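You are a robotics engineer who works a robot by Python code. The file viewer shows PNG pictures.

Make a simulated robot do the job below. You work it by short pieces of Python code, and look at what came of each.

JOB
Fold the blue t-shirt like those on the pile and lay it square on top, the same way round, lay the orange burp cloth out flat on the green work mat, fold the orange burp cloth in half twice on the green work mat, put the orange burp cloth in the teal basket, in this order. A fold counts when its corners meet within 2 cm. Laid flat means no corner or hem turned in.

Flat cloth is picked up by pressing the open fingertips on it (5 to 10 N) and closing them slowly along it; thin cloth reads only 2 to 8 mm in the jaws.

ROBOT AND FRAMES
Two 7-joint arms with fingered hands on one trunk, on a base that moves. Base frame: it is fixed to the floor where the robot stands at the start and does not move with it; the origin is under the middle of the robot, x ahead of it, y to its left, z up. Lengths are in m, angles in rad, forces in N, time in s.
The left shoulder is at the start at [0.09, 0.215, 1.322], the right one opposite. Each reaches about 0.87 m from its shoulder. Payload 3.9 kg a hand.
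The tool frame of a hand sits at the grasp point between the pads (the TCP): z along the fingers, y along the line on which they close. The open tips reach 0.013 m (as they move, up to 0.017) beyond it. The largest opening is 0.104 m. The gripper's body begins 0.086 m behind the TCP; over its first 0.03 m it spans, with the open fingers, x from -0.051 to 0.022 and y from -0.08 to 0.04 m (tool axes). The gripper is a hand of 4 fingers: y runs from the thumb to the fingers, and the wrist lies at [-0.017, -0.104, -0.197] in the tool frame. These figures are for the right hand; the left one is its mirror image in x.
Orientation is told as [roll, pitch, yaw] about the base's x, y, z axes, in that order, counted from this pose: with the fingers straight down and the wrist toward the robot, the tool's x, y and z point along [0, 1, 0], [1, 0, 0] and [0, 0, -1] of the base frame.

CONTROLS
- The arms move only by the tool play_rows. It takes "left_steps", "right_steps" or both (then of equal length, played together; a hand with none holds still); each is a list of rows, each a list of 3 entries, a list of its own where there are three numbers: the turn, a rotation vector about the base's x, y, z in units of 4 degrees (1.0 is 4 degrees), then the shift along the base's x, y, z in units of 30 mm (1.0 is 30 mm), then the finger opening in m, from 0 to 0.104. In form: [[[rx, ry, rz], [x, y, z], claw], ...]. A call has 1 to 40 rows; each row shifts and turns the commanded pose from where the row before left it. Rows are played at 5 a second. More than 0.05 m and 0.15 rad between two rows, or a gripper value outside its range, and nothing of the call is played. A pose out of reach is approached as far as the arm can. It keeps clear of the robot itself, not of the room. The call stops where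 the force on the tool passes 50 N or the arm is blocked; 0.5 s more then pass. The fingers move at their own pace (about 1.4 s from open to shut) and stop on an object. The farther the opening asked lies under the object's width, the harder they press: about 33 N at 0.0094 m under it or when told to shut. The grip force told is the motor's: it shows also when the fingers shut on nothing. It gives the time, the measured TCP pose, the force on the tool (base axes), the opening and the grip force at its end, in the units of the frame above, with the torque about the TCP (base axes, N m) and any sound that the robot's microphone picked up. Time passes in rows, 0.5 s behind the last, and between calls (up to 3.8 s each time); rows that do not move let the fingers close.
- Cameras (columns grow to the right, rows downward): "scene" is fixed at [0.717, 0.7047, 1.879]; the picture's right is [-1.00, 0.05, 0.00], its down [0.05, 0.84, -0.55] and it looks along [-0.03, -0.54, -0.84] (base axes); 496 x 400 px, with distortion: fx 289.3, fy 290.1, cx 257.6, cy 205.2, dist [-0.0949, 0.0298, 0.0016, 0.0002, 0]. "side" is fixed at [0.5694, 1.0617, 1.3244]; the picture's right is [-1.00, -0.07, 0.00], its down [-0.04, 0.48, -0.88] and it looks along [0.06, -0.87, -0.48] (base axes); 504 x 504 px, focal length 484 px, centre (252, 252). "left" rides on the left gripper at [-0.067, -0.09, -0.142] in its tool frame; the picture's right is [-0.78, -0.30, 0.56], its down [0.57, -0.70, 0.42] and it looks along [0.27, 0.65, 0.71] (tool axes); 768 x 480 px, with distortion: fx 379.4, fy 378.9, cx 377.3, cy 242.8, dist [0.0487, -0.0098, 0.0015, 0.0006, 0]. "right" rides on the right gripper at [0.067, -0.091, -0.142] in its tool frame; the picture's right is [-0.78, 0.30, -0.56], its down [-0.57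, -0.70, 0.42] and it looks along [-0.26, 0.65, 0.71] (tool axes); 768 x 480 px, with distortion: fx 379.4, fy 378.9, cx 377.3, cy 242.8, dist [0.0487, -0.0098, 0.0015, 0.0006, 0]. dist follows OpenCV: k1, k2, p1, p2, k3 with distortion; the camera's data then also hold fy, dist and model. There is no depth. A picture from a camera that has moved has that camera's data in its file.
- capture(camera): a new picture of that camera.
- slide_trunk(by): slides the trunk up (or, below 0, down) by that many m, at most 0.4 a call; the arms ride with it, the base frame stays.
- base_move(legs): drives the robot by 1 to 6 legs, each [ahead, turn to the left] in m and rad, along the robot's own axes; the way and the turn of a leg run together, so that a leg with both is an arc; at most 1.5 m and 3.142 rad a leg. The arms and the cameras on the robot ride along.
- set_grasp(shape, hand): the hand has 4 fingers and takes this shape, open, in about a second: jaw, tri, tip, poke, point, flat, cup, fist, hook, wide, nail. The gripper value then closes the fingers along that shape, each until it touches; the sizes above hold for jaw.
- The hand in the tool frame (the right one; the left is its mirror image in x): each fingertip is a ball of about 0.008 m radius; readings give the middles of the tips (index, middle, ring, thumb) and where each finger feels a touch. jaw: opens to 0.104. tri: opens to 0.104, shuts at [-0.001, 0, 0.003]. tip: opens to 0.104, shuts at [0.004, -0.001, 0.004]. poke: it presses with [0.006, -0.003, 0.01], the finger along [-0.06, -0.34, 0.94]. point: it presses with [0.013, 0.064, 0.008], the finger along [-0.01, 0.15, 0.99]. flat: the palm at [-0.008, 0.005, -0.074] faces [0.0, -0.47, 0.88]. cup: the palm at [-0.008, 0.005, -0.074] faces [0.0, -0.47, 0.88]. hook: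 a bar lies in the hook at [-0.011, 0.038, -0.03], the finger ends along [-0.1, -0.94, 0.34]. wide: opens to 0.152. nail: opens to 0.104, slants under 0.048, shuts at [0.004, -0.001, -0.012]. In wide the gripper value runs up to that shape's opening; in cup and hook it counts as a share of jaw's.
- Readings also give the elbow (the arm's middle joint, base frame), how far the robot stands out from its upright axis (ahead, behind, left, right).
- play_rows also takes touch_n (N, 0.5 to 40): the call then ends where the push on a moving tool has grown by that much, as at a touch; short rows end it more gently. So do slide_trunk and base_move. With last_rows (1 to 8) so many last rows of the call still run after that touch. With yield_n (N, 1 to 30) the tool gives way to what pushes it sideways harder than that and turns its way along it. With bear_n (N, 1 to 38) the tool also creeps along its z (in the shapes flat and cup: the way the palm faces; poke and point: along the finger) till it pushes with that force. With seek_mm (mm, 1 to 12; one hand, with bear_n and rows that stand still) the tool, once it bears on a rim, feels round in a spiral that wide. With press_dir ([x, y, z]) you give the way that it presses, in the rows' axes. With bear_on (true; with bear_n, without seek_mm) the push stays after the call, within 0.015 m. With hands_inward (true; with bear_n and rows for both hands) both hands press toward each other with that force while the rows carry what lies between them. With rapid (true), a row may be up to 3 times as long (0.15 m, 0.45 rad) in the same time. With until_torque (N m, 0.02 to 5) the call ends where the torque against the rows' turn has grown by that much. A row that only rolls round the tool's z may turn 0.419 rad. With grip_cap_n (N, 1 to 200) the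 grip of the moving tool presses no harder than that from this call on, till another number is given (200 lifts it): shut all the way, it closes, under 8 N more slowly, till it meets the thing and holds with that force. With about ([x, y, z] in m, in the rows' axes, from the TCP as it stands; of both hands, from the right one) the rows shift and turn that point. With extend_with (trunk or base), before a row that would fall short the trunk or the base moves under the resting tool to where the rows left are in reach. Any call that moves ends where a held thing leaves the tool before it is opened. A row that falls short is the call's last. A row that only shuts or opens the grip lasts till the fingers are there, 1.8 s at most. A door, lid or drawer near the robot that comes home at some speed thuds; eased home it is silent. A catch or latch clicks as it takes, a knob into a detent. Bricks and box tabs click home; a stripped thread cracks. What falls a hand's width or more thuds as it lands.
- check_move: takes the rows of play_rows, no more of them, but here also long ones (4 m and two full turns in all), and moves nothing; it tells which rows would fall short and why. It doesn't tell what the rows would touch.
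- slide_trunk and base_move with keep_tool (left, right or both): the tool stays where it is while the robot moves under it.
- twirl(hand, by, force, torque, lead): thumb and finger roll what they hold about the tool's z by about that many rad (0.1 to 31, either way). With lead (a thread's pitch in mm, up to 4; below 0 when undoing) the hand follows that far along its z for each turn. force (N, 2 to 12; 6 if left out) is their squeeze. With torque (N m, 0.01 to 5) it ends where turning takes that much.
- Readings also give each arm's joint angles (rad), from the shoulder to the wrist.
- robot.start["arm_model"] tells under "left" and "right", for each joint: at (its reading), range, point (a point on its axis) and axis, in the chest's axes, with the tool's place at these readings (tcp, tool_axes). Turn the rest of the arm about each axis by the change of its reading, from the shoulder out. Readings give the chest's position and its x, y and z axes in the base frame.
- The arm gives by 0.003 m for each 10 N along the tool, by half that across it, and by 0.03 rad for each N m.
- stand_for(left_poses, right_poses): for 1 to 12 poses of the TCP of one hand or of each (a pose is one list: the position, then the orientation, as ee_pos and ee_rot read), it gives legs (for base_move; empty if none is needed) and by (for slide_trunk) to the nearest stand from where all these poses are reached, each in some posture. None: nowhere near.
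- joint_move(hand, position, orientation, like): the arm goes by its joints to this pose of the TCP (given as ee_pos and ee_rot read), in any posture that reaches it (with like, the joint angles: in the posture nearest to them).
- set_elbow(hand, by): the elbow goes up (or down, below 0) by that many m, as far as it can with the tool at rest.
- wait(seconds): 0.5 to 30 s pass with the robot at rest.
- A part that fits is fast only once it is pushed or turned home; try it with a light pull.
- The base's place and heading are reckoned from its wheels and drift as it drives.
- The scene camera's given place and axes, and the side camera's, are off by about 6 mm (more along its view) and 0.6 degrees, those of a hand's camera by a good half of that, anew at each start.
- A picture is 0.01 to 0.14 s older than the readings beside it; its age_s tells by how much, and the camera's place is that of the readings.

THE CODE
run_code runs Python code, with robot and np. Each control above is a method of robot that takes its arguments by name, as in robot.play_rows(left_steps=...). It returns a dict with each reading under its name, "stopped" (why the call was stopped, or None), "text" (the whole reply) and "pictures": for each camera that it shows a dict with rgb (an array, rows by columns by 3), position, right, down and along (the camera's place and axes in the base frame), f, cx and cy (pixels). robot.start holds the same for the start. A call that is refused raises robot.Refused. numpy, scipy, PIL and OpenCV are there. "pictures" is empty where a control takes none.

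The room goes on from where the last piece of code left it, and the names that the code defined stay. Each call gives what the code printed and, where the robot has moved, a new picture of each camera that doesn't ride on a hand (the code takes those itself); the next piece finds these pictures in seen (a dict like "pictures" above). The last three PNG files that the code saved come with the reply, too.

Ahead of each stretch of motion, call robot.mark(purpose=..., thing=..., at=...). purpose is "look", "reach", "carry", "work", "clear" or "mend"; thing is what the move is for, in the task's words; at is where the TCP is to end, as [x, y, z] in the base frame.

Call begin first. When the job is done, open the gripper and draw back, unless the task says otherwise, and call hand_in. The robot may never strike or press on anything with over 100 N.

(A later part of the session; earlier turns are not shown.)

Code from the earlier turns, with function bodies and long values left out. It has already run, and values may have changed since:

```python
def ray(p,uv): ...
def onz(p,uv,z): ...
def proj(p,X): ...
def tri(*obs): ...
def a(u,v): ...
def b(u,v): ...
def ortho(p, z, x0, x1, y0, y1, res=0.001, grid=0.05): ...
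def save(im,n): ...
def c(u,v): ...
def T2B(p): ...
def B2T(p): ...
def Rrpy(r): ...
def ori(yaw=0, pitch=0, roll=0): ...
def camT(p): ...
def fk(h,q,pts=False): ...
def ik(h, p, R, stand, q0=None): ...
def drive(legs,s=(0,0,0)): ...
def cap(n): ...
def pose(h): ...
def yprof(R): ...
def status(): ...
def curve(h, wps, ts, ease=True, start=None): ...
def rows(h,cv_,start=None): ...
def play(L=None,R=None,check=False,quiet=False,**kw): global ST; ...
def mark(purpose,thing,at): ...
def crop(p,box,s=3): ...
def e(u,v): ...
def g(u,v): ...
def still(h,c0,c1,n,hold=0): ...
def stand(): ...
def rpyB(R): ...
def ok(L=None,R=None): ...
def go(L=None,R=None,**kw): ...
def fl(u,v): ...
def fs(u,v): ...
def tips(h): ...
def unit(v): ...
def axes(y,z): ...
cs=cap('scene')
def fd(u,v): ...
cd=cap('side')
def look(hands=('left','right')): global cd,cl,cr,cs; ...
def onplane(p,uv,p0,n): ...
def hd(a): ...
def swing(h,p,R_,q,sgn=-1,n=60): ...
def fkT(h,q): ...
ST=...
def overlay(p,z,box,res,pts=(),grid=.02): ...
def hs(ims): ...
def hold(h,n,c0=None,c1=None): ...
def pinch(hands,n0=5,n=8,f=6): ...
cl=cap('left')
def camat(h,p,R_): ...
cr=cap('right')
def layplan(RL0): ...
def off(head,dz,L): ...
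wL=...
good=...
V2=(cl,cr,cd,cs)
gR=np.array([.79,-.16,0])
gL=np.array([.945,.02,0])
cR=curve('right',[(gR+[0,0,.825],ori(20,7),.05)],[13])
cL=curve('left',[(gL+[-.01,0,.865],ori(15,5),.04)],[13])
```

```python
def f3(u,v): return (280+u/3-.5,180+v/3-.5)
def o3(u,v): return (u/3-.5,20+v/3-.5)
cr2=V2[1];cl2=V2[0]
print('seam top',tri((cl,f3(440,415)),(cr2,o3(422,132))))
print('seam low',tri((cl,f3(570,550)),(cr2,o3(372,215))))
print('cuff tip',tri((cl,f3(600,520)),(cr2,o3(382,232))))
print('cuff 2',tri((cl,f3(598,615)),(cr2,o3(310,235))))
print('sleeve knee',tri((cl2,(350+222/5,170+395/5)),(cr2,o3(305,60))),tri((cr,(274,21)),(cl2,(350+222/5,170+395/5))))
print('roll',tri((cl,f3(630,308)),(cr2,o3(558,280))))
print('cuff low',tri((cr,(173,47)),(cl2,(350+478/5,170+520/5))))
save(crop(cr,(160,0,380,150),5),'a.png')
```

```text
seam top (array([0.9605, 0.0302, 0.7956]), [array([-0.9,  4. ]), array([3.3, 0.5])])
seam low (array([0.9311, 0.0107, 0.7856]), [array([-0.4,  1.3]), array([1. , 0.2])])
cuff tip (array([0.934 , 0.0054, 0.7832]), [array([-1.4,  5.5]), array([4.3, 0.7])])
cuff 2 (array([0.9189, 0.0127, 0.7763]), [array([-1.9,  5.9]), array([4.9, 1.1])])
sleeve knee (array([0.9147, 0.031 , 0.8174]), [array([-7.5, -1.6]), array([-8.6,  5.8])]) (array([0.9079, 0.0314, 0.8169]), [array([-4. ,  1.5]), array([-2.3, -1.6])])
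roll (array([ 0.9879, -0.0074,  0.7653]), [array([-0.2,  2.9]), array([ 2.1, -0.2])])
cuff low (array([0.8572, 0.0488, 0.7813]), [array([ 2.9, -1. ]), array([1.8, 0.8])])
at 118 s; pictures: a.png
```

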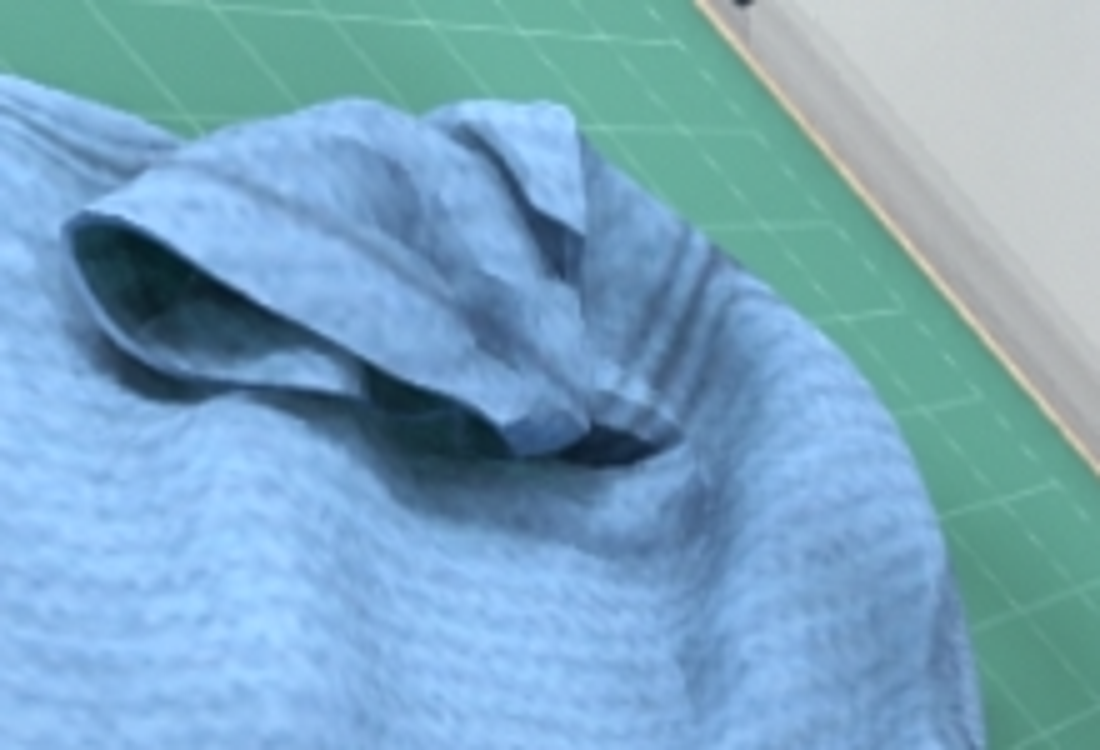

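```python
gL=np.array([.963,.026,0]);gR=np.array([.794,-.158,0])
cR=curve('right',[(gR+[0,0,.80],ori(20,7),.05),(gR+[0,0,.782],None,None)],[4,7])
cL=curve('left',[(gL+[0,0,.82],ori(22,1),.032),(gL+[0,0,.784],None,None)],[4,7])
go(cL,cR,quiet=True)
cl=cap('left');cr=cap('right');ims=[crop(cl,(280,180,520,420),2.5),crop(cr,(240,180,480,420),2.5)]
def pinch(hands,n0=5,n=9,f=5,capn=16):
    a_={h:hold(h,n0)+hold(h,n,None,0)+hold(h,2,0,0) for h in hands}
    play(a_.get('left'),a_.get('right'),bear_n=f,grip_cap_n=capn)
    for h in hands: print(h,ST[h+'_fingertips'],ST.get(h+'_mean force'))
pinch(['left','right'])
cl=cap('left');cr=cap('right');save(np.vstack([hs(ims),hs([crop(cl,(280,180,520,420),2.5),crop(cr,(240,180,480,420),2.5)])]),'a.png')
```

```text
t 127.4 stopped None
left [0.9615 0.0261 0.7754] ypr [22.   1.4 -0.1] F [-0.1 -0.5  6.3] w 0.0033 gf 16.0 elb [0.52 0.08 1.02] q [0.73, 0.258, -0.548, 0.862, 0.037, -0.988, 1.026]
right [ 0.7946 -0.1559  0.7741] ypr [19.9  7.4 -0. ] F [-0.  -0.1  4.7] w 0.0052 gf 16.3 elb [ 0.46 -0.48  0.98] q [0.55, 0.449, -1.091, 1.583, 0.07, -0.915, 0.977]
['left_touch: [[-0.0116, 0.0091, 0.0134], -, -, -]']
left [[-0.0064, 0.0072, 0.0037], [0.0108, 0.0088, 0.0031], [0.0299, 0.0045, 0.0001], [0.0014, -0.0049, 0.001]] [-0.24, -0.21, 4.03]
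right [[0.0067, 0.0077, 0.0035], [-0.0113, 0.0091, 0.0024], [-0.0297, 0.0053, 0.0011], [0.0003, -0.0046, -0.0011]] [0.59, 0.22, 4.26]
at 128 s; pictures: scene, side, a.png
```

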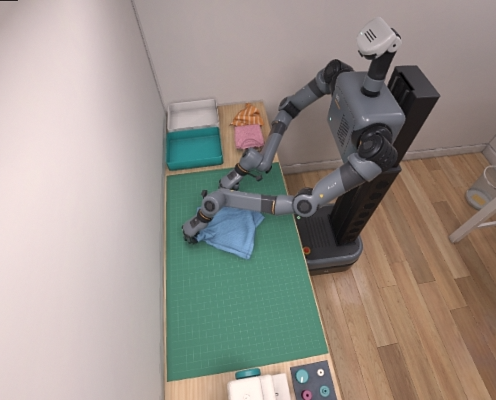

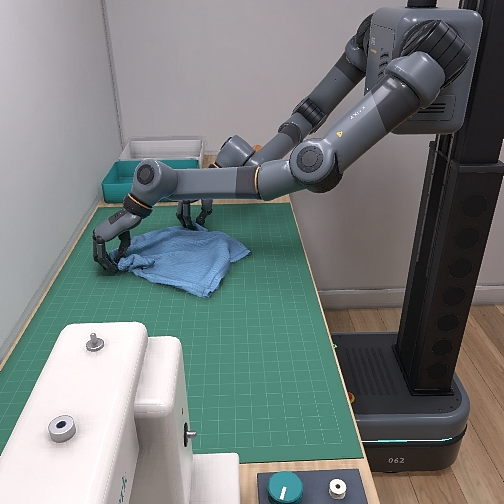

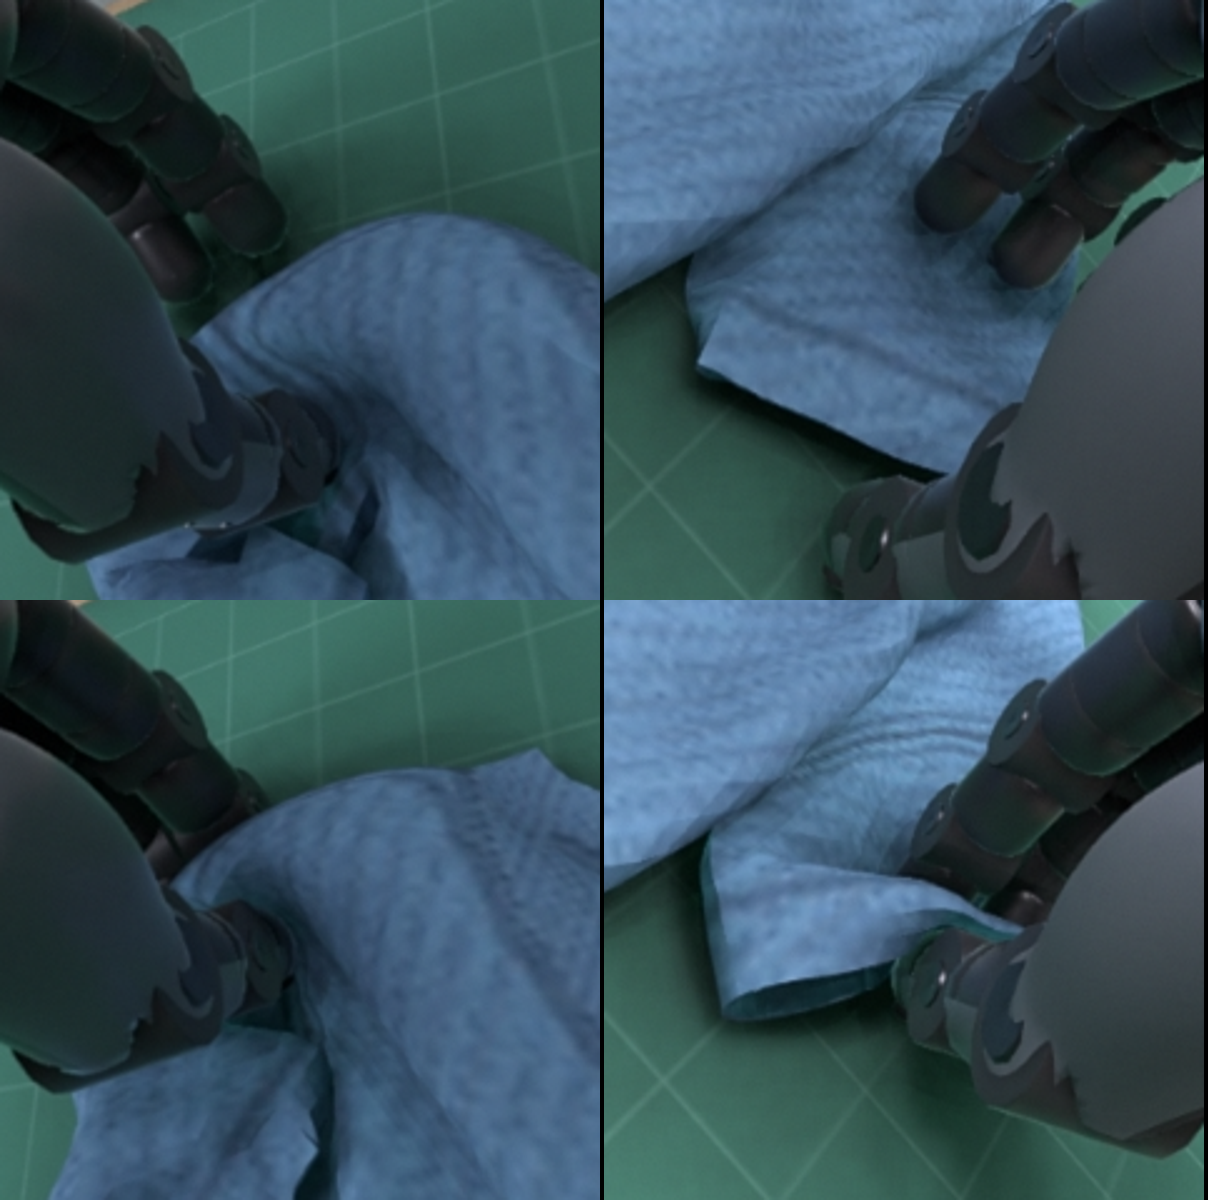

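```python
M0=np.array([.705,.16,1.09])
L0=M0+hd(10)*.108;R0_=M0-hd(10)*.16
cR=curve('right',[([.77,-.135,.84],ori(26,7,-2),0),([.66,-.02,.97],ori(48,8,-5),0),(R0_,ori(72,10,-5),0)],[6,15,25])
cL=curve('left',[([.945,.05,.84],ori(10,4,0),0),([.885,.115,.97],ori(-30,5,-5),0),(L0,ori(-68,5,-8),0)],[6,15,25])
print([round(float(np.linalg.norm(a_[0]-b_[0])),3) for a_,b_ in zip(cL,cR)][::3])
mark('work','blue t-shirt',R0_)
go(cL,cR)
look();save(np.vstack([cl['rgb'],cr['rgb']]),'a.png')
save(hs([crop(cd,(100,60,300,330),3.5),crop(cs,(190,160,310,280),7.5)]),'b.png')
```

```text
[0.247, 0.251, 0.256, 0.258, 0.261, 0.263, 0.263, 0.266, 0.268]
t 133.9 stopped None
left [0.8122 0.1805 1.0844] ypr [-67.6   4.8  -7.8] F [-0.2 -0.4 -0.1] w 0.0024 gf 15.6 elb [0.49 0.27 1.13] q [0.74, 0.997, -0.028, 1.382, 1.698, -1.796, -0.745]
right [0.5456 0.1322 1.0865] ypr [71.8  9.7 -4.8] F [ 0.9  0.1 -0.5] w 0.0031 gf 15.9 elb [ 0.58 -0.32  1.15] q [1.368, 0.089, -1.157, 1.953, 0.759, -1.271, 0.787]
at 135 s; pictures: scene, side, a.png, b.png
```

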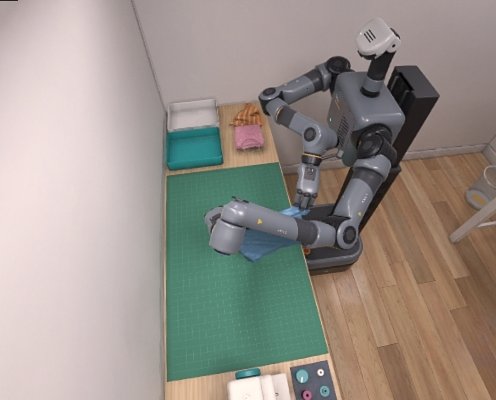

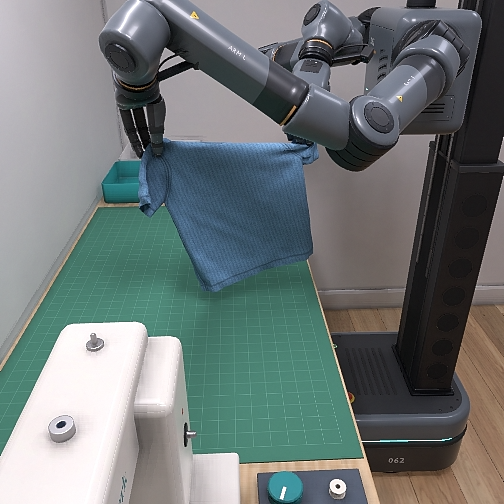

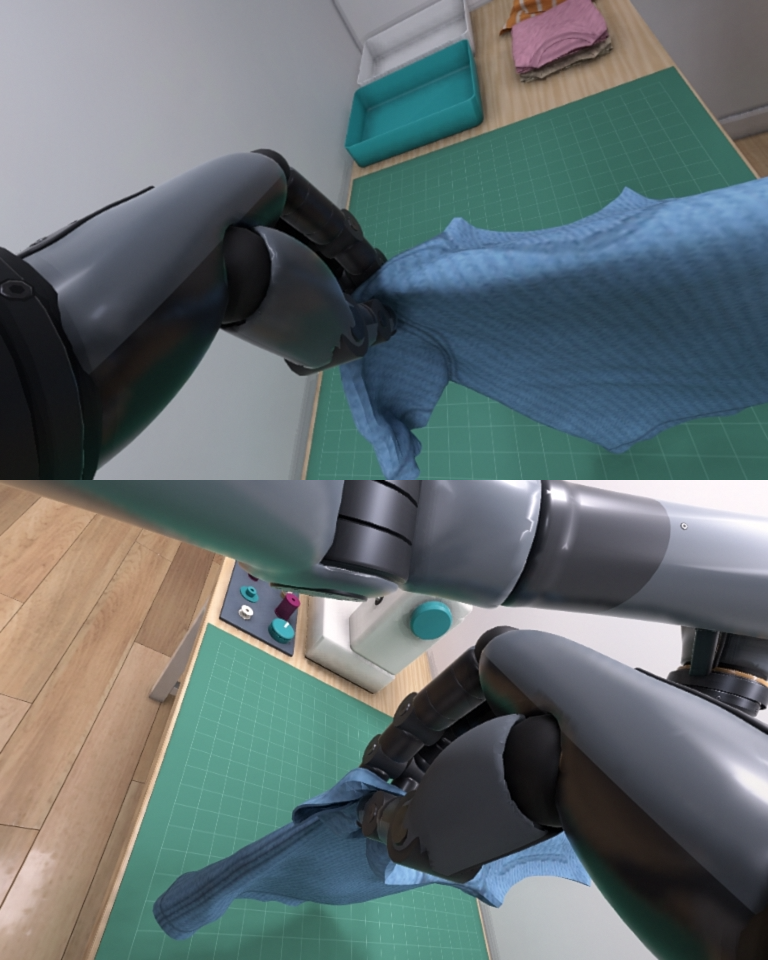

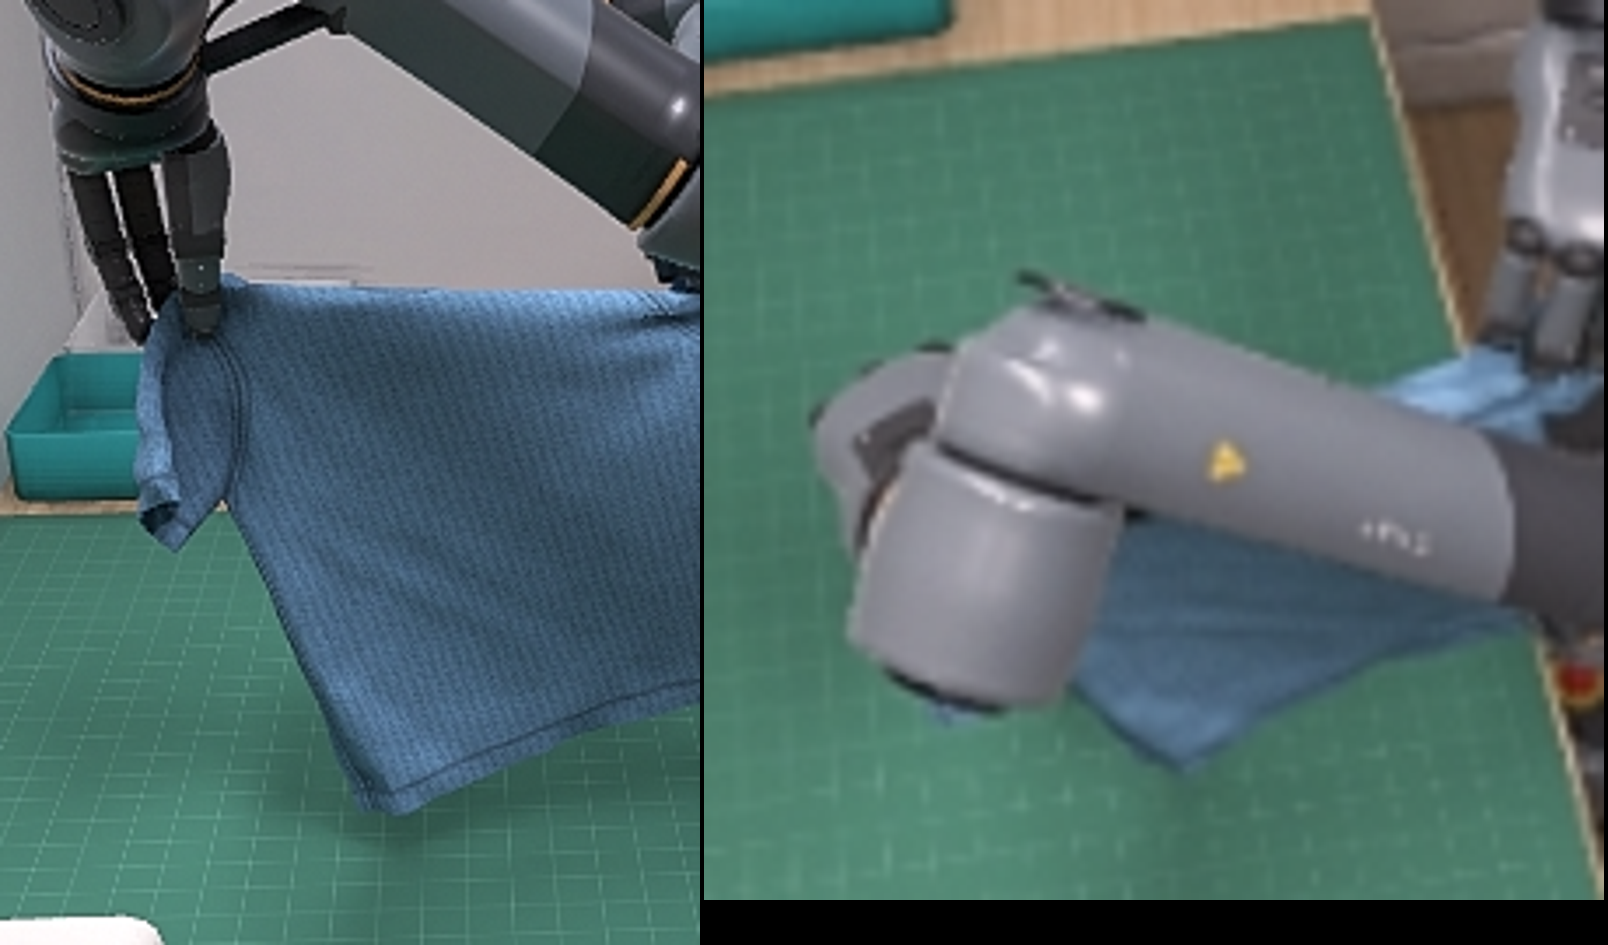

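```python
pl=pose('left')[0];nv=hd(100)
hb,ha=onplane(cd,[(207,291),(311,259)],pl,nv);print(hb,ha,np.linalg.norm(hb-ha),np.degrees(np.arctan2(ha[2]-hb[2],np.linalg.norm((ha-hb)[:2]))))
def rel(al,d=.06,w=.261): return -hd(10)*w+d*(np.array([0,0,-1])*np.cos(np.radians(al))+nv*np.sin(np.radians(al)))
Lw=[pl-nv*.065+[0,0,-.035],pl-nv*.2+[0,0,-.16],pl-nv*.36+[0,0,-.245]]
wL=[(Lw[0],ori(-68,5,-8),0),(Lw[1],ori(-64,2,-6),0),(Lw[2],ori(-60,0,-5),0)]
wR=[(Lw[0]+rel(5),ori(68,10,-5),0),(Lw[1]+rel(30),ori(50,10,-5),0),(Lw[2]+rel(68),ori(20,8,0),0)]
print(wL[-1][0],wR[-1][0])
mark('carry','blue t-shirt',wR[-1][0])
go(curve('left',wL,[6,13,22]),curve('right',wR,[6,13,22]))
look();save(np.vstack([cl['rgb'],cr['rgb']]),'a.png')
save(hs([ortho(k,.768,.52,1.0,-.33,.2,.0008) for k in(cs,cd)]),'b.png')
```

```text
[0.7429 0.1683 0.7825] [0.5283 0.1304 0.8314] 0.2234056698948 12.657267758247665
[ 0.8747 -0.174   0.8394] [ 0.608  -0.1646  0.8169]
t 139.9 stopped None
left [ 0.8751 -0.1739  0.842 ] ypr [-60.2   0.1  -4.9] F [0.1 0.1 0.5] w 0.0024 gf 15.8 elb [0.54 0.09 1.03] q [0.81, 0.321, -0.637, 1.215, 1.042, -1.115, -0.391]
right [ 0.61   -0.1643  0.818 ] ypr [20.1  7.9 -0.2] F [ 0.   0.4 -0.5] w 0.0031 gf 15.9 elb [ 0.43 -0.57  1.02] q [0.541, 0.784, -1.482, 2.218, -0.194, -1.243, 1.407]
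at 140 s; pictures: scene, side, a.png, b.png
```

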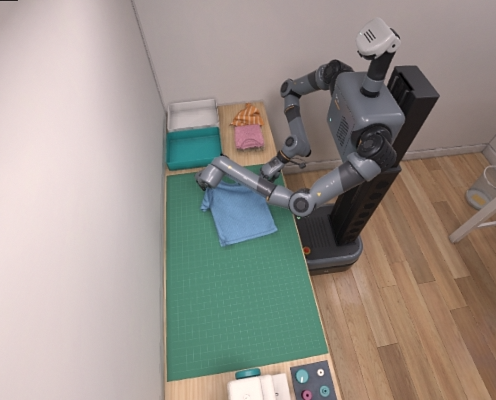

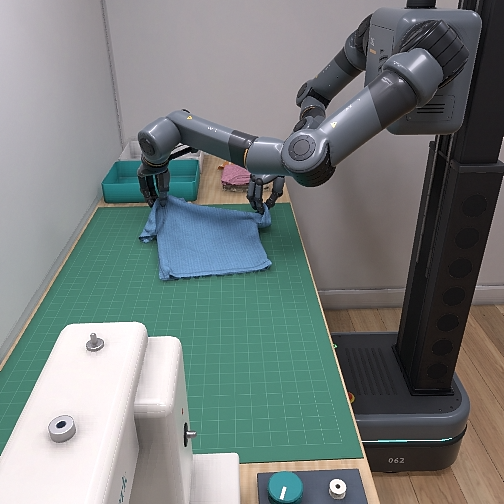

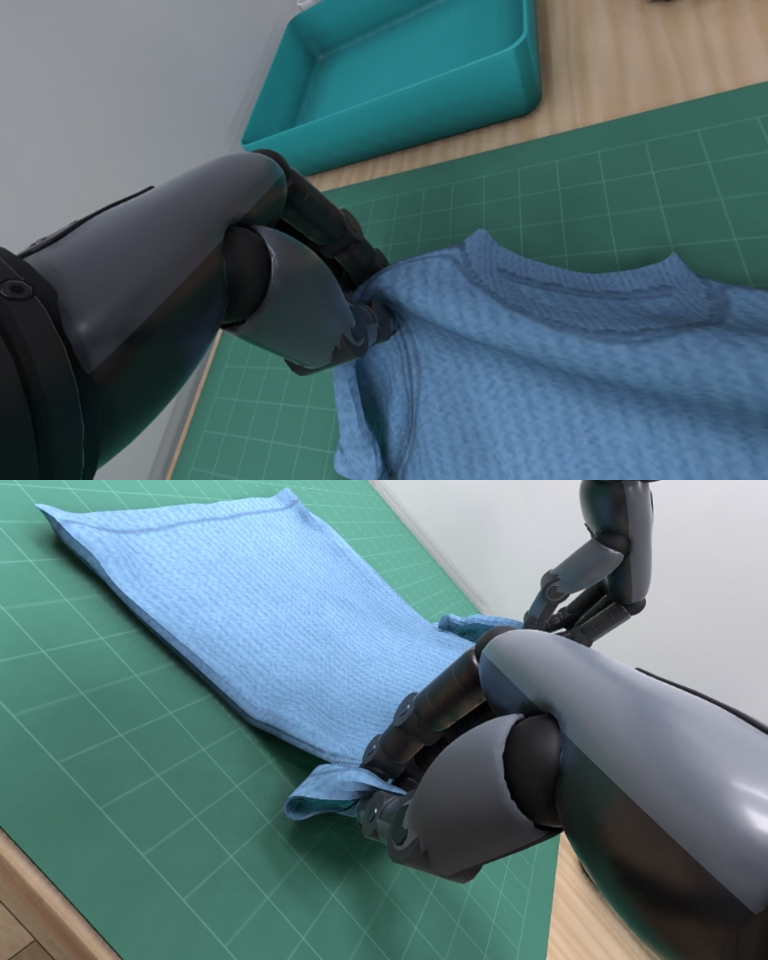

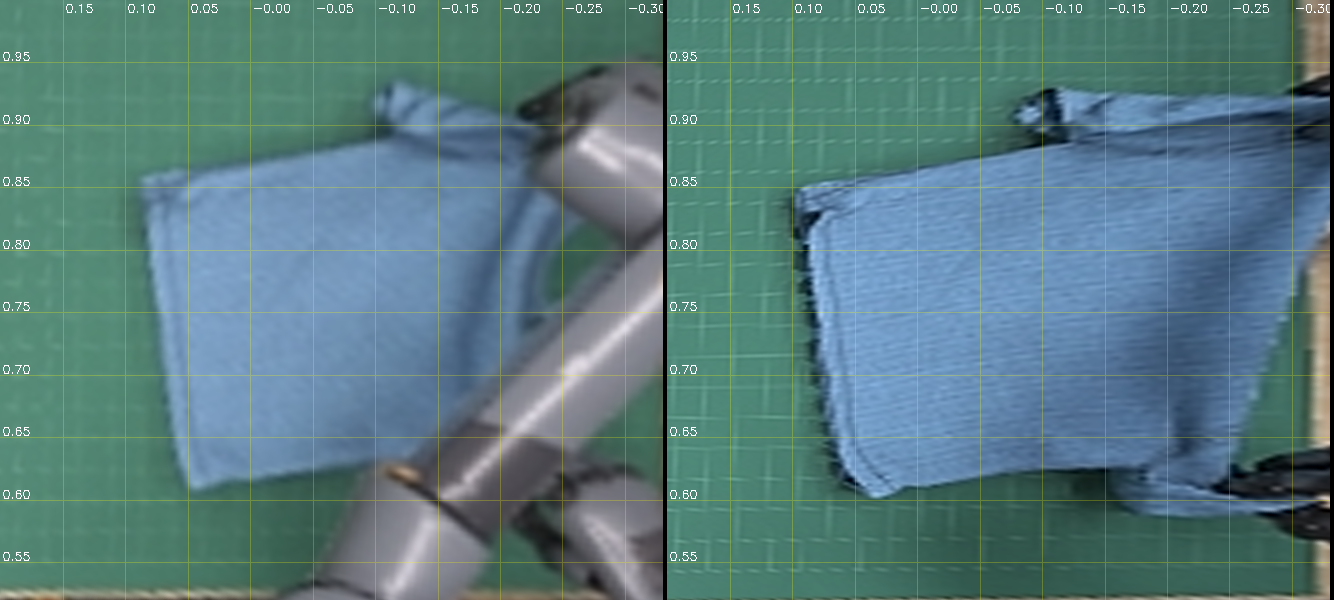

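```python
pl=pose('left')[0];pr=pose('right')[0]
l1=pl-nv*.008;l1[2]=.785
r1=pr-hd(10)*.004;r1[2]=.787
mark('carry','blue t-shirt',l1)
wL=[(l1,ori(-60,-4,-3),0),(None,None,.012),(l1+[0,0,.006],None,.036),(l1+[0,0,.07],ori(-56,0,0),.04),([.90,-.06,.92],ori(-45,3,0),.045)]
wR=[(r1,ori(8,8,0),0),(None,None,0),(None,None,0),(None,None,0),(None,None,0)]
ts=[5,7,10,14,21]
go(curve('left',wL,ts),curve('right',wR,ts))
look();save(np.vstack([cl['rgb'],cr['rgb']]),'a.png')
save(hs([ortho(k,.768,.52,1.0,-.33,.15,.0007) for k in(cl,cd)]),'b.png')
```

```text
t 145.4 stopped None
left [ 0.8988 -0.0599  0.9179] ypr [-45.1   2.9  -0.3] F [0.2 1.  0.9] w 0.044 gf 0.1 elb [0.51 0.17 1.04] q [0.7, 0.557, -0.494, 1.518, 0.937, -1.171, -0.155]
right [ 0.6057 -0.1662  0.7863] ypr [ 8.1  8.  -0.1] F [-0.  -0.1 -0.6] w 0.0031 gf 16.0 elb [ 0.42 -0.54  0.99] q [0.464, 0.668, -1.499, 2.1, -0.3, -1.379, 1.559]
at 145 s; pictures: scene, side, a.png, b.png
```

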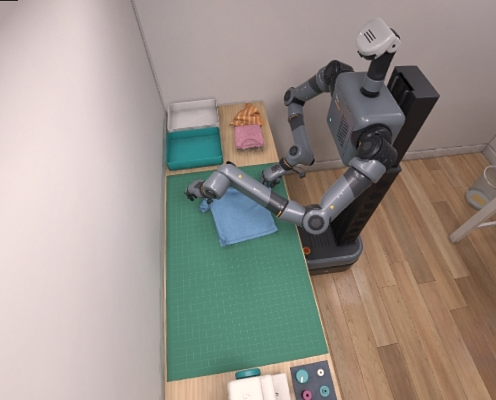

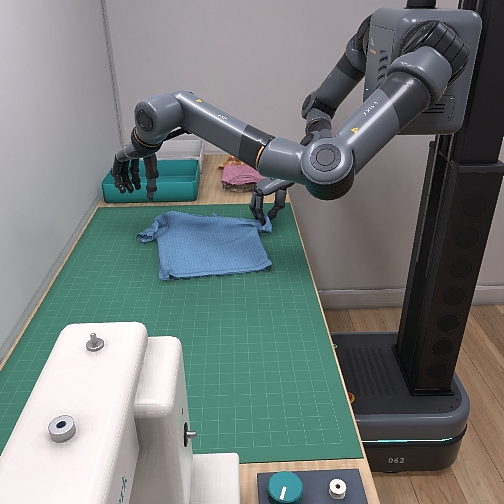

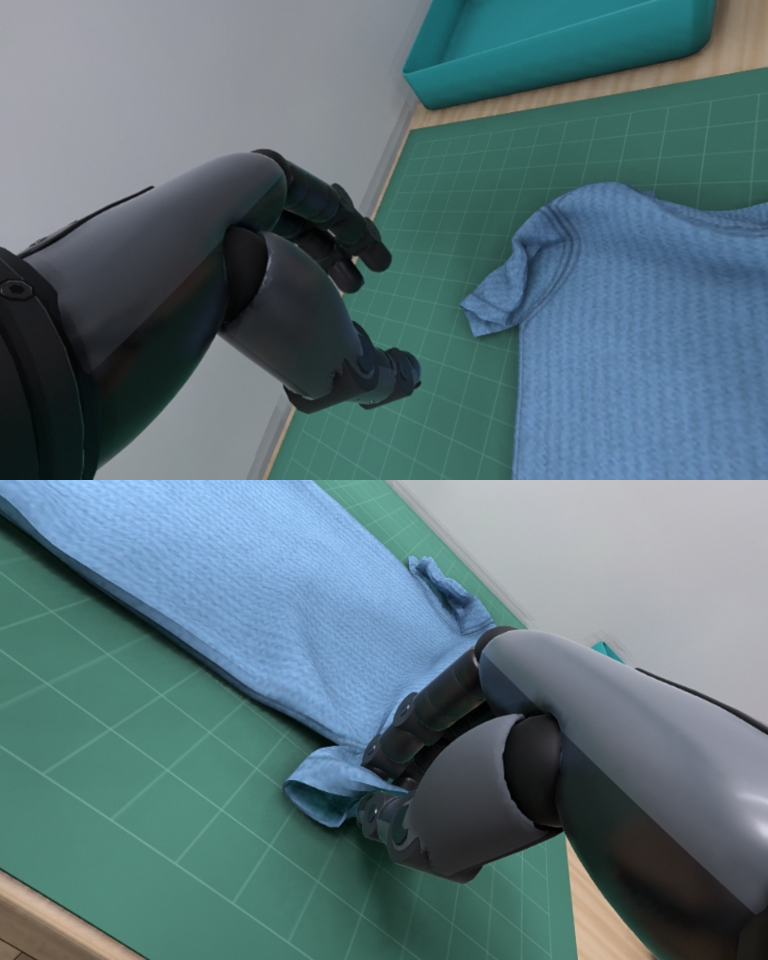

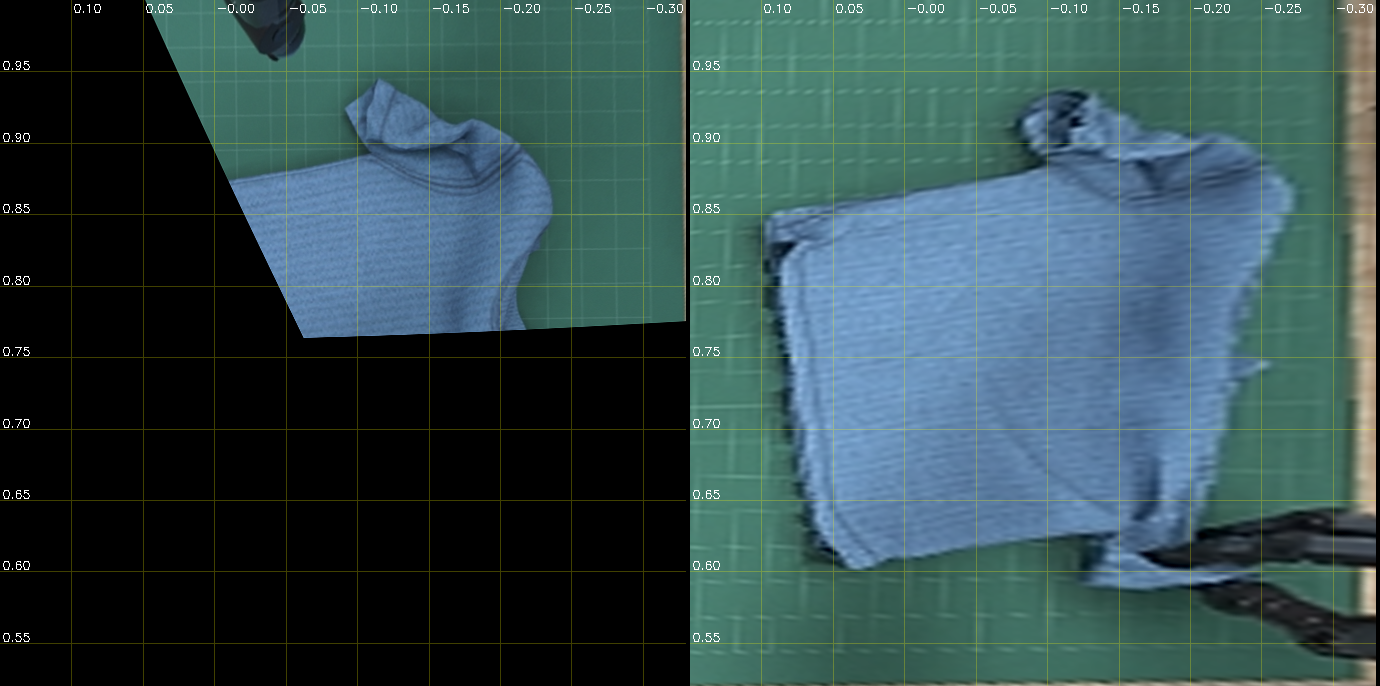

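```python
V3=(cl,cr,cd,cs)
save(crop(cl,(440,160,768,360),4),'a.png');save(crop(cd,(130,200,290,290),8),'b.png');save(hs([crop(cr,(260,40,540,370),3),crop(cs,(195,170,290,255),7)]),'c.png')
```

```text
at 145 s; pictures: a.png, b.png, c.png
```

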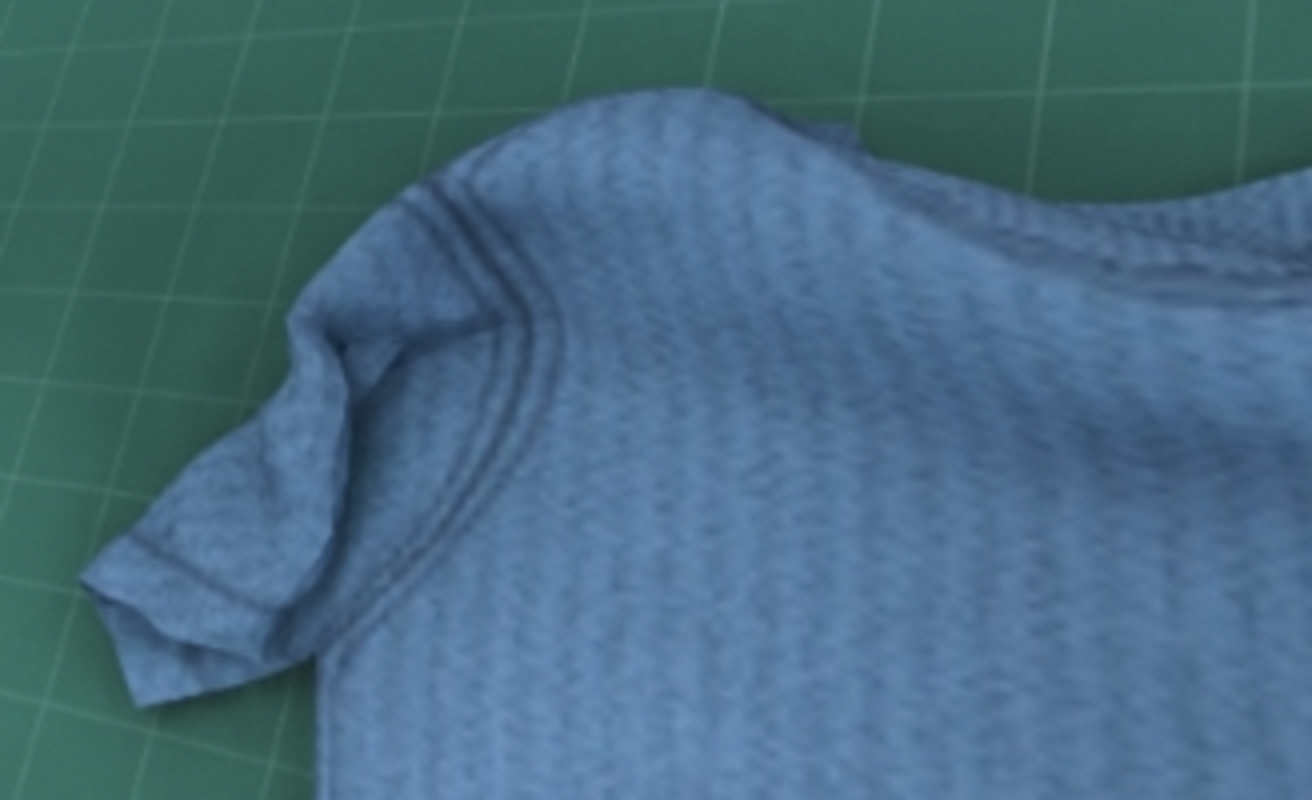

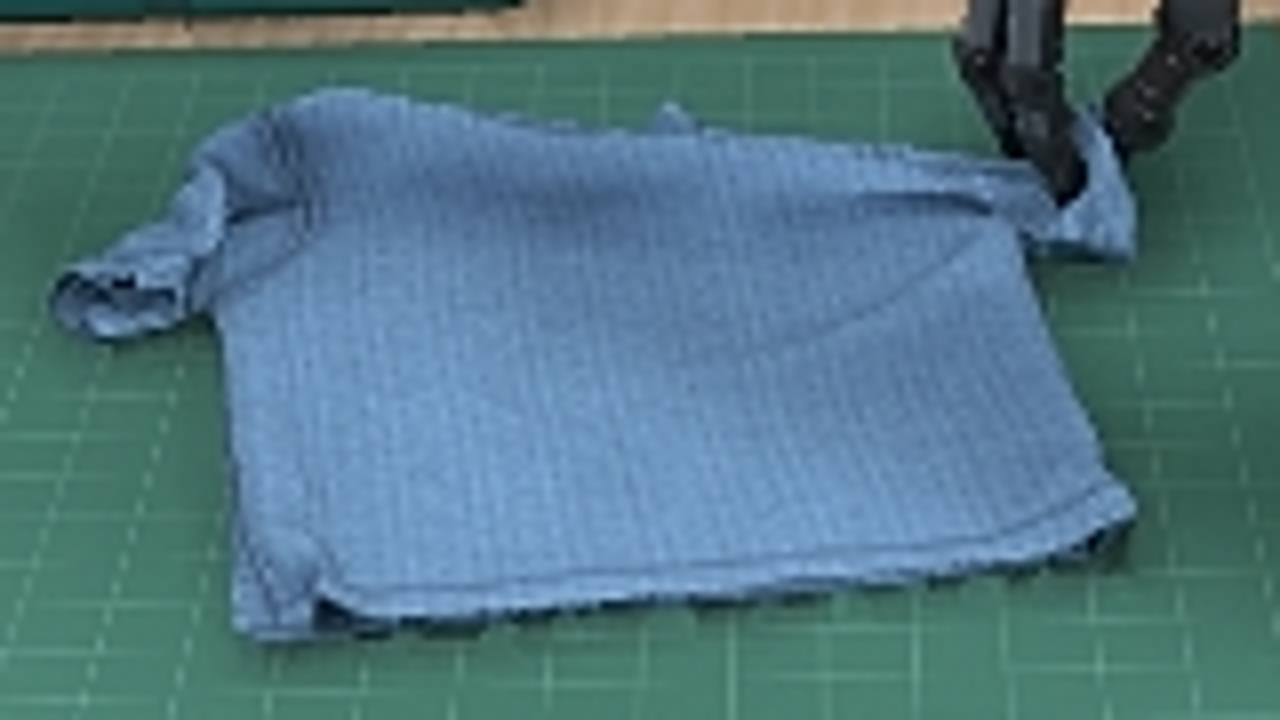

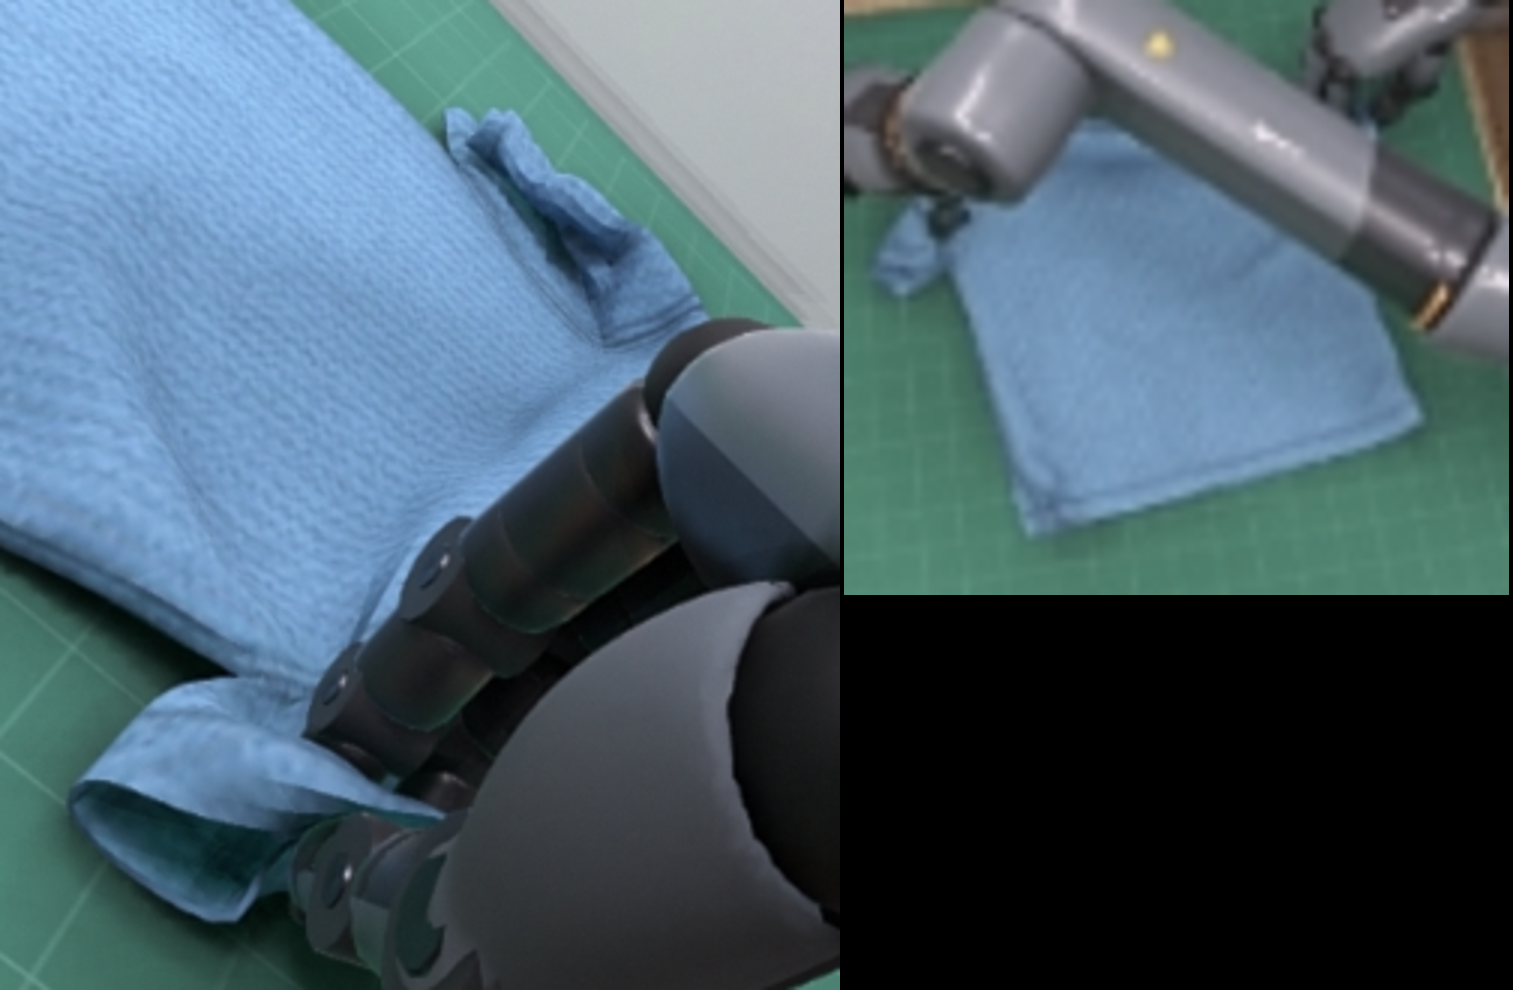

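```python
HM=np.array([.7325,.065,0]);eT=hd(-80);eL=hd(10)
def SH(t,l,z): return HM+eT*t+eL*l+[0,0,z]
def toSH(p): d=np.array(p)-HM;return np.array([d@eT,d@eL,p[2]]).round(4)
print('hemA',tri((cd,(130+1135/8-.5,200+505/8-.5)),(cs,(195+(1422-844)/7-.5,170+415/7-.5))))
gL=SH(.02,-.108,0)
mark('reach','blue t-shirt',gL+[0,0,.776])
cL=curve('left',[([.76,.0,.87],ori(-20,5,0),.04),(gL+[0,0,.82],ori(6,7,0),.036)],[8,16])
cR=curve('right',[(SH(.233,-.158,.795),ori(10,8,0),0),(None,None,0)],[8,16])
go(cL,cR)
look();save(np.vstack([cl['rgb'],cr['rgb']]),'a.png')
save(hs([overlay(cl,.769,(.55,.73,-.07,.11),.0003,tips('left')),ortho(cd,.768,.52,1.0,-.33,.15,.0008)]),'b.png')
```

```text
hemA (array([0.6064, 0.048 , 0.7762]), [array([-1.4,  0.2]), array([ 0.7, -0.2])])
t 149.1 stopped None
left [0.6306 0.0261 0.82  ] ypr [5.9 6.7 0.2] F [-0.1  0.   0.4] w 0.0365 gf 0.0 elb [0.19 0.17 0.96] q [-0.438, 0.485, -0.524, 2.318, -0.333, -1.119, 0.796]
right [ 0.6171 -0.1903  0.7955] ypr [10.2  8.  -0.1] F [ 0.4 -0.1 -0.9] w 0.0031 gf 15.6 elb [ 0.42 -0.57  1.01] q [0.483, 0.782, -1.475, 2.161, -0.262, -1.304, 1.536]
at 149 s; pictures: scene, side, a.png, b.png
```

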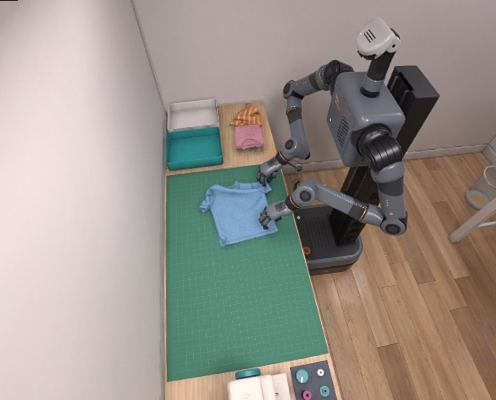

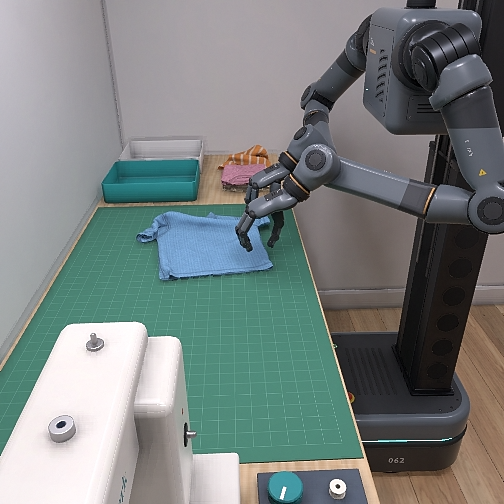

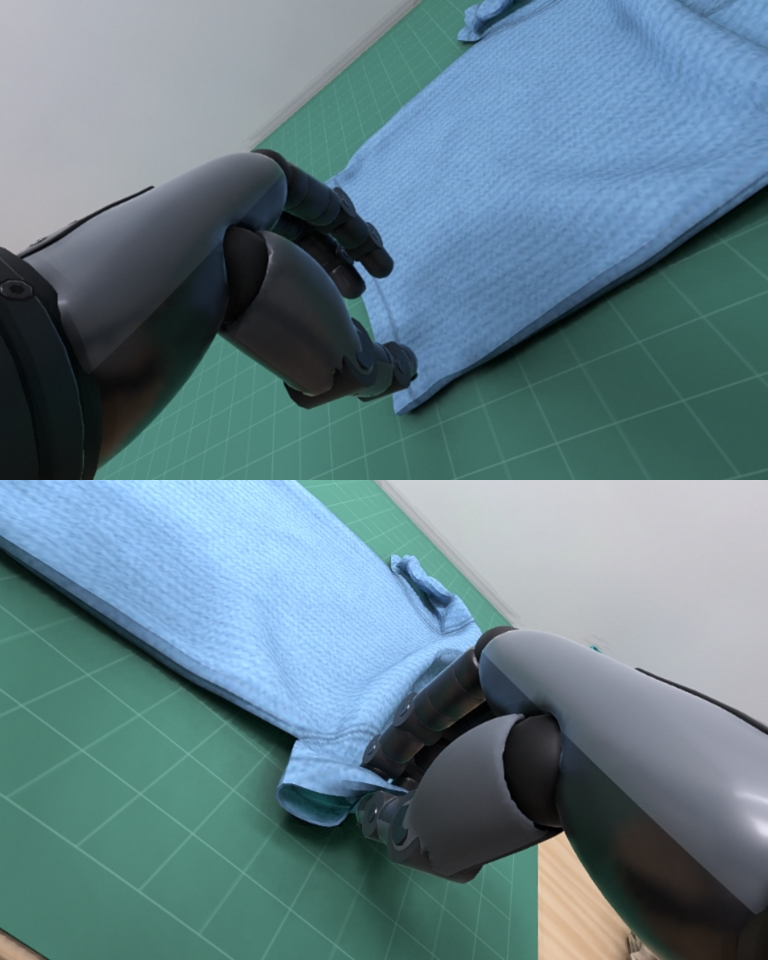

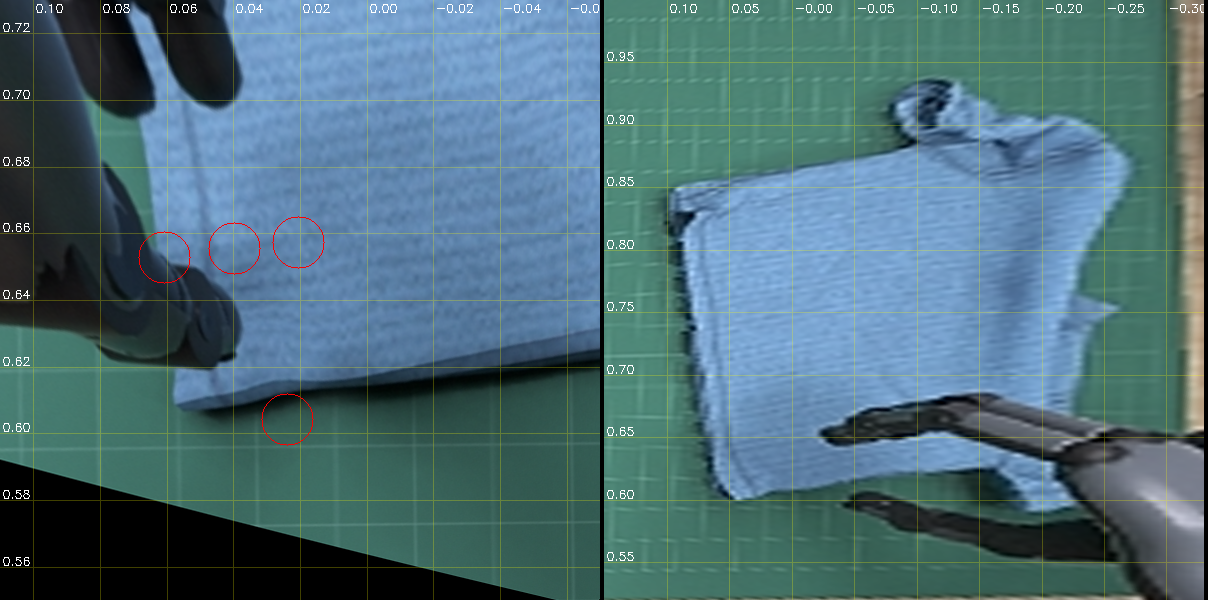

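```python
save(ortho(cs,.768,.52,1.0,-.33,.15,.0006),'b.png');V4=(cl,cr,cd,cs)
gL=np.array([.624,.032,0])
go(L=curve('left',[(gL+[0,0,.782],ori(7,7,0),.036)],[4]),quiet=True)
pinch(['left'],n0=5,n=7)
cl=cap('left');save(crop(cl,(280,180,620,420),3),'a.png');print(toSH(pose('left')[0]),toSH(pose('right')[0]))
```

```text
t 154.9 stopped None
left [0.6252 0.0324 0.7752] ypr [7.1 7.7 0.1] F [ 0.5 -0.2  5.4] w 0.0065 gf 15.3 elb [0.18 0.17 0.96] q [-0.48, 0.466, -0.529, 2.185, -0.421, -0.967, 0.876]
right [ 0.6167 -0.1907  0.7957] ypr [10.2  8.  -0.1] F [-0.1  0.3  0.2] w 0.0031 gf 15.7 elb [ 0.42 -0.57  1.01] q [0.483, 0.782, -1.477, 2.161, -0.262, -1.302, 1.536]
left [[-0.0079, 0.0107, 0.0041], [0.0109, 0.0108, 0.0032], [0.0299, 0.0062, 0.0004], [0.0004, -0.0044, 0.0003]] [0.17, 0.18, 3.91]
[ 0.0135 -0.1113  0.7752] [ 0.2317 -0.1584  0.7957]
at 155 s; pictures: scene, side, b.png, a.png
```

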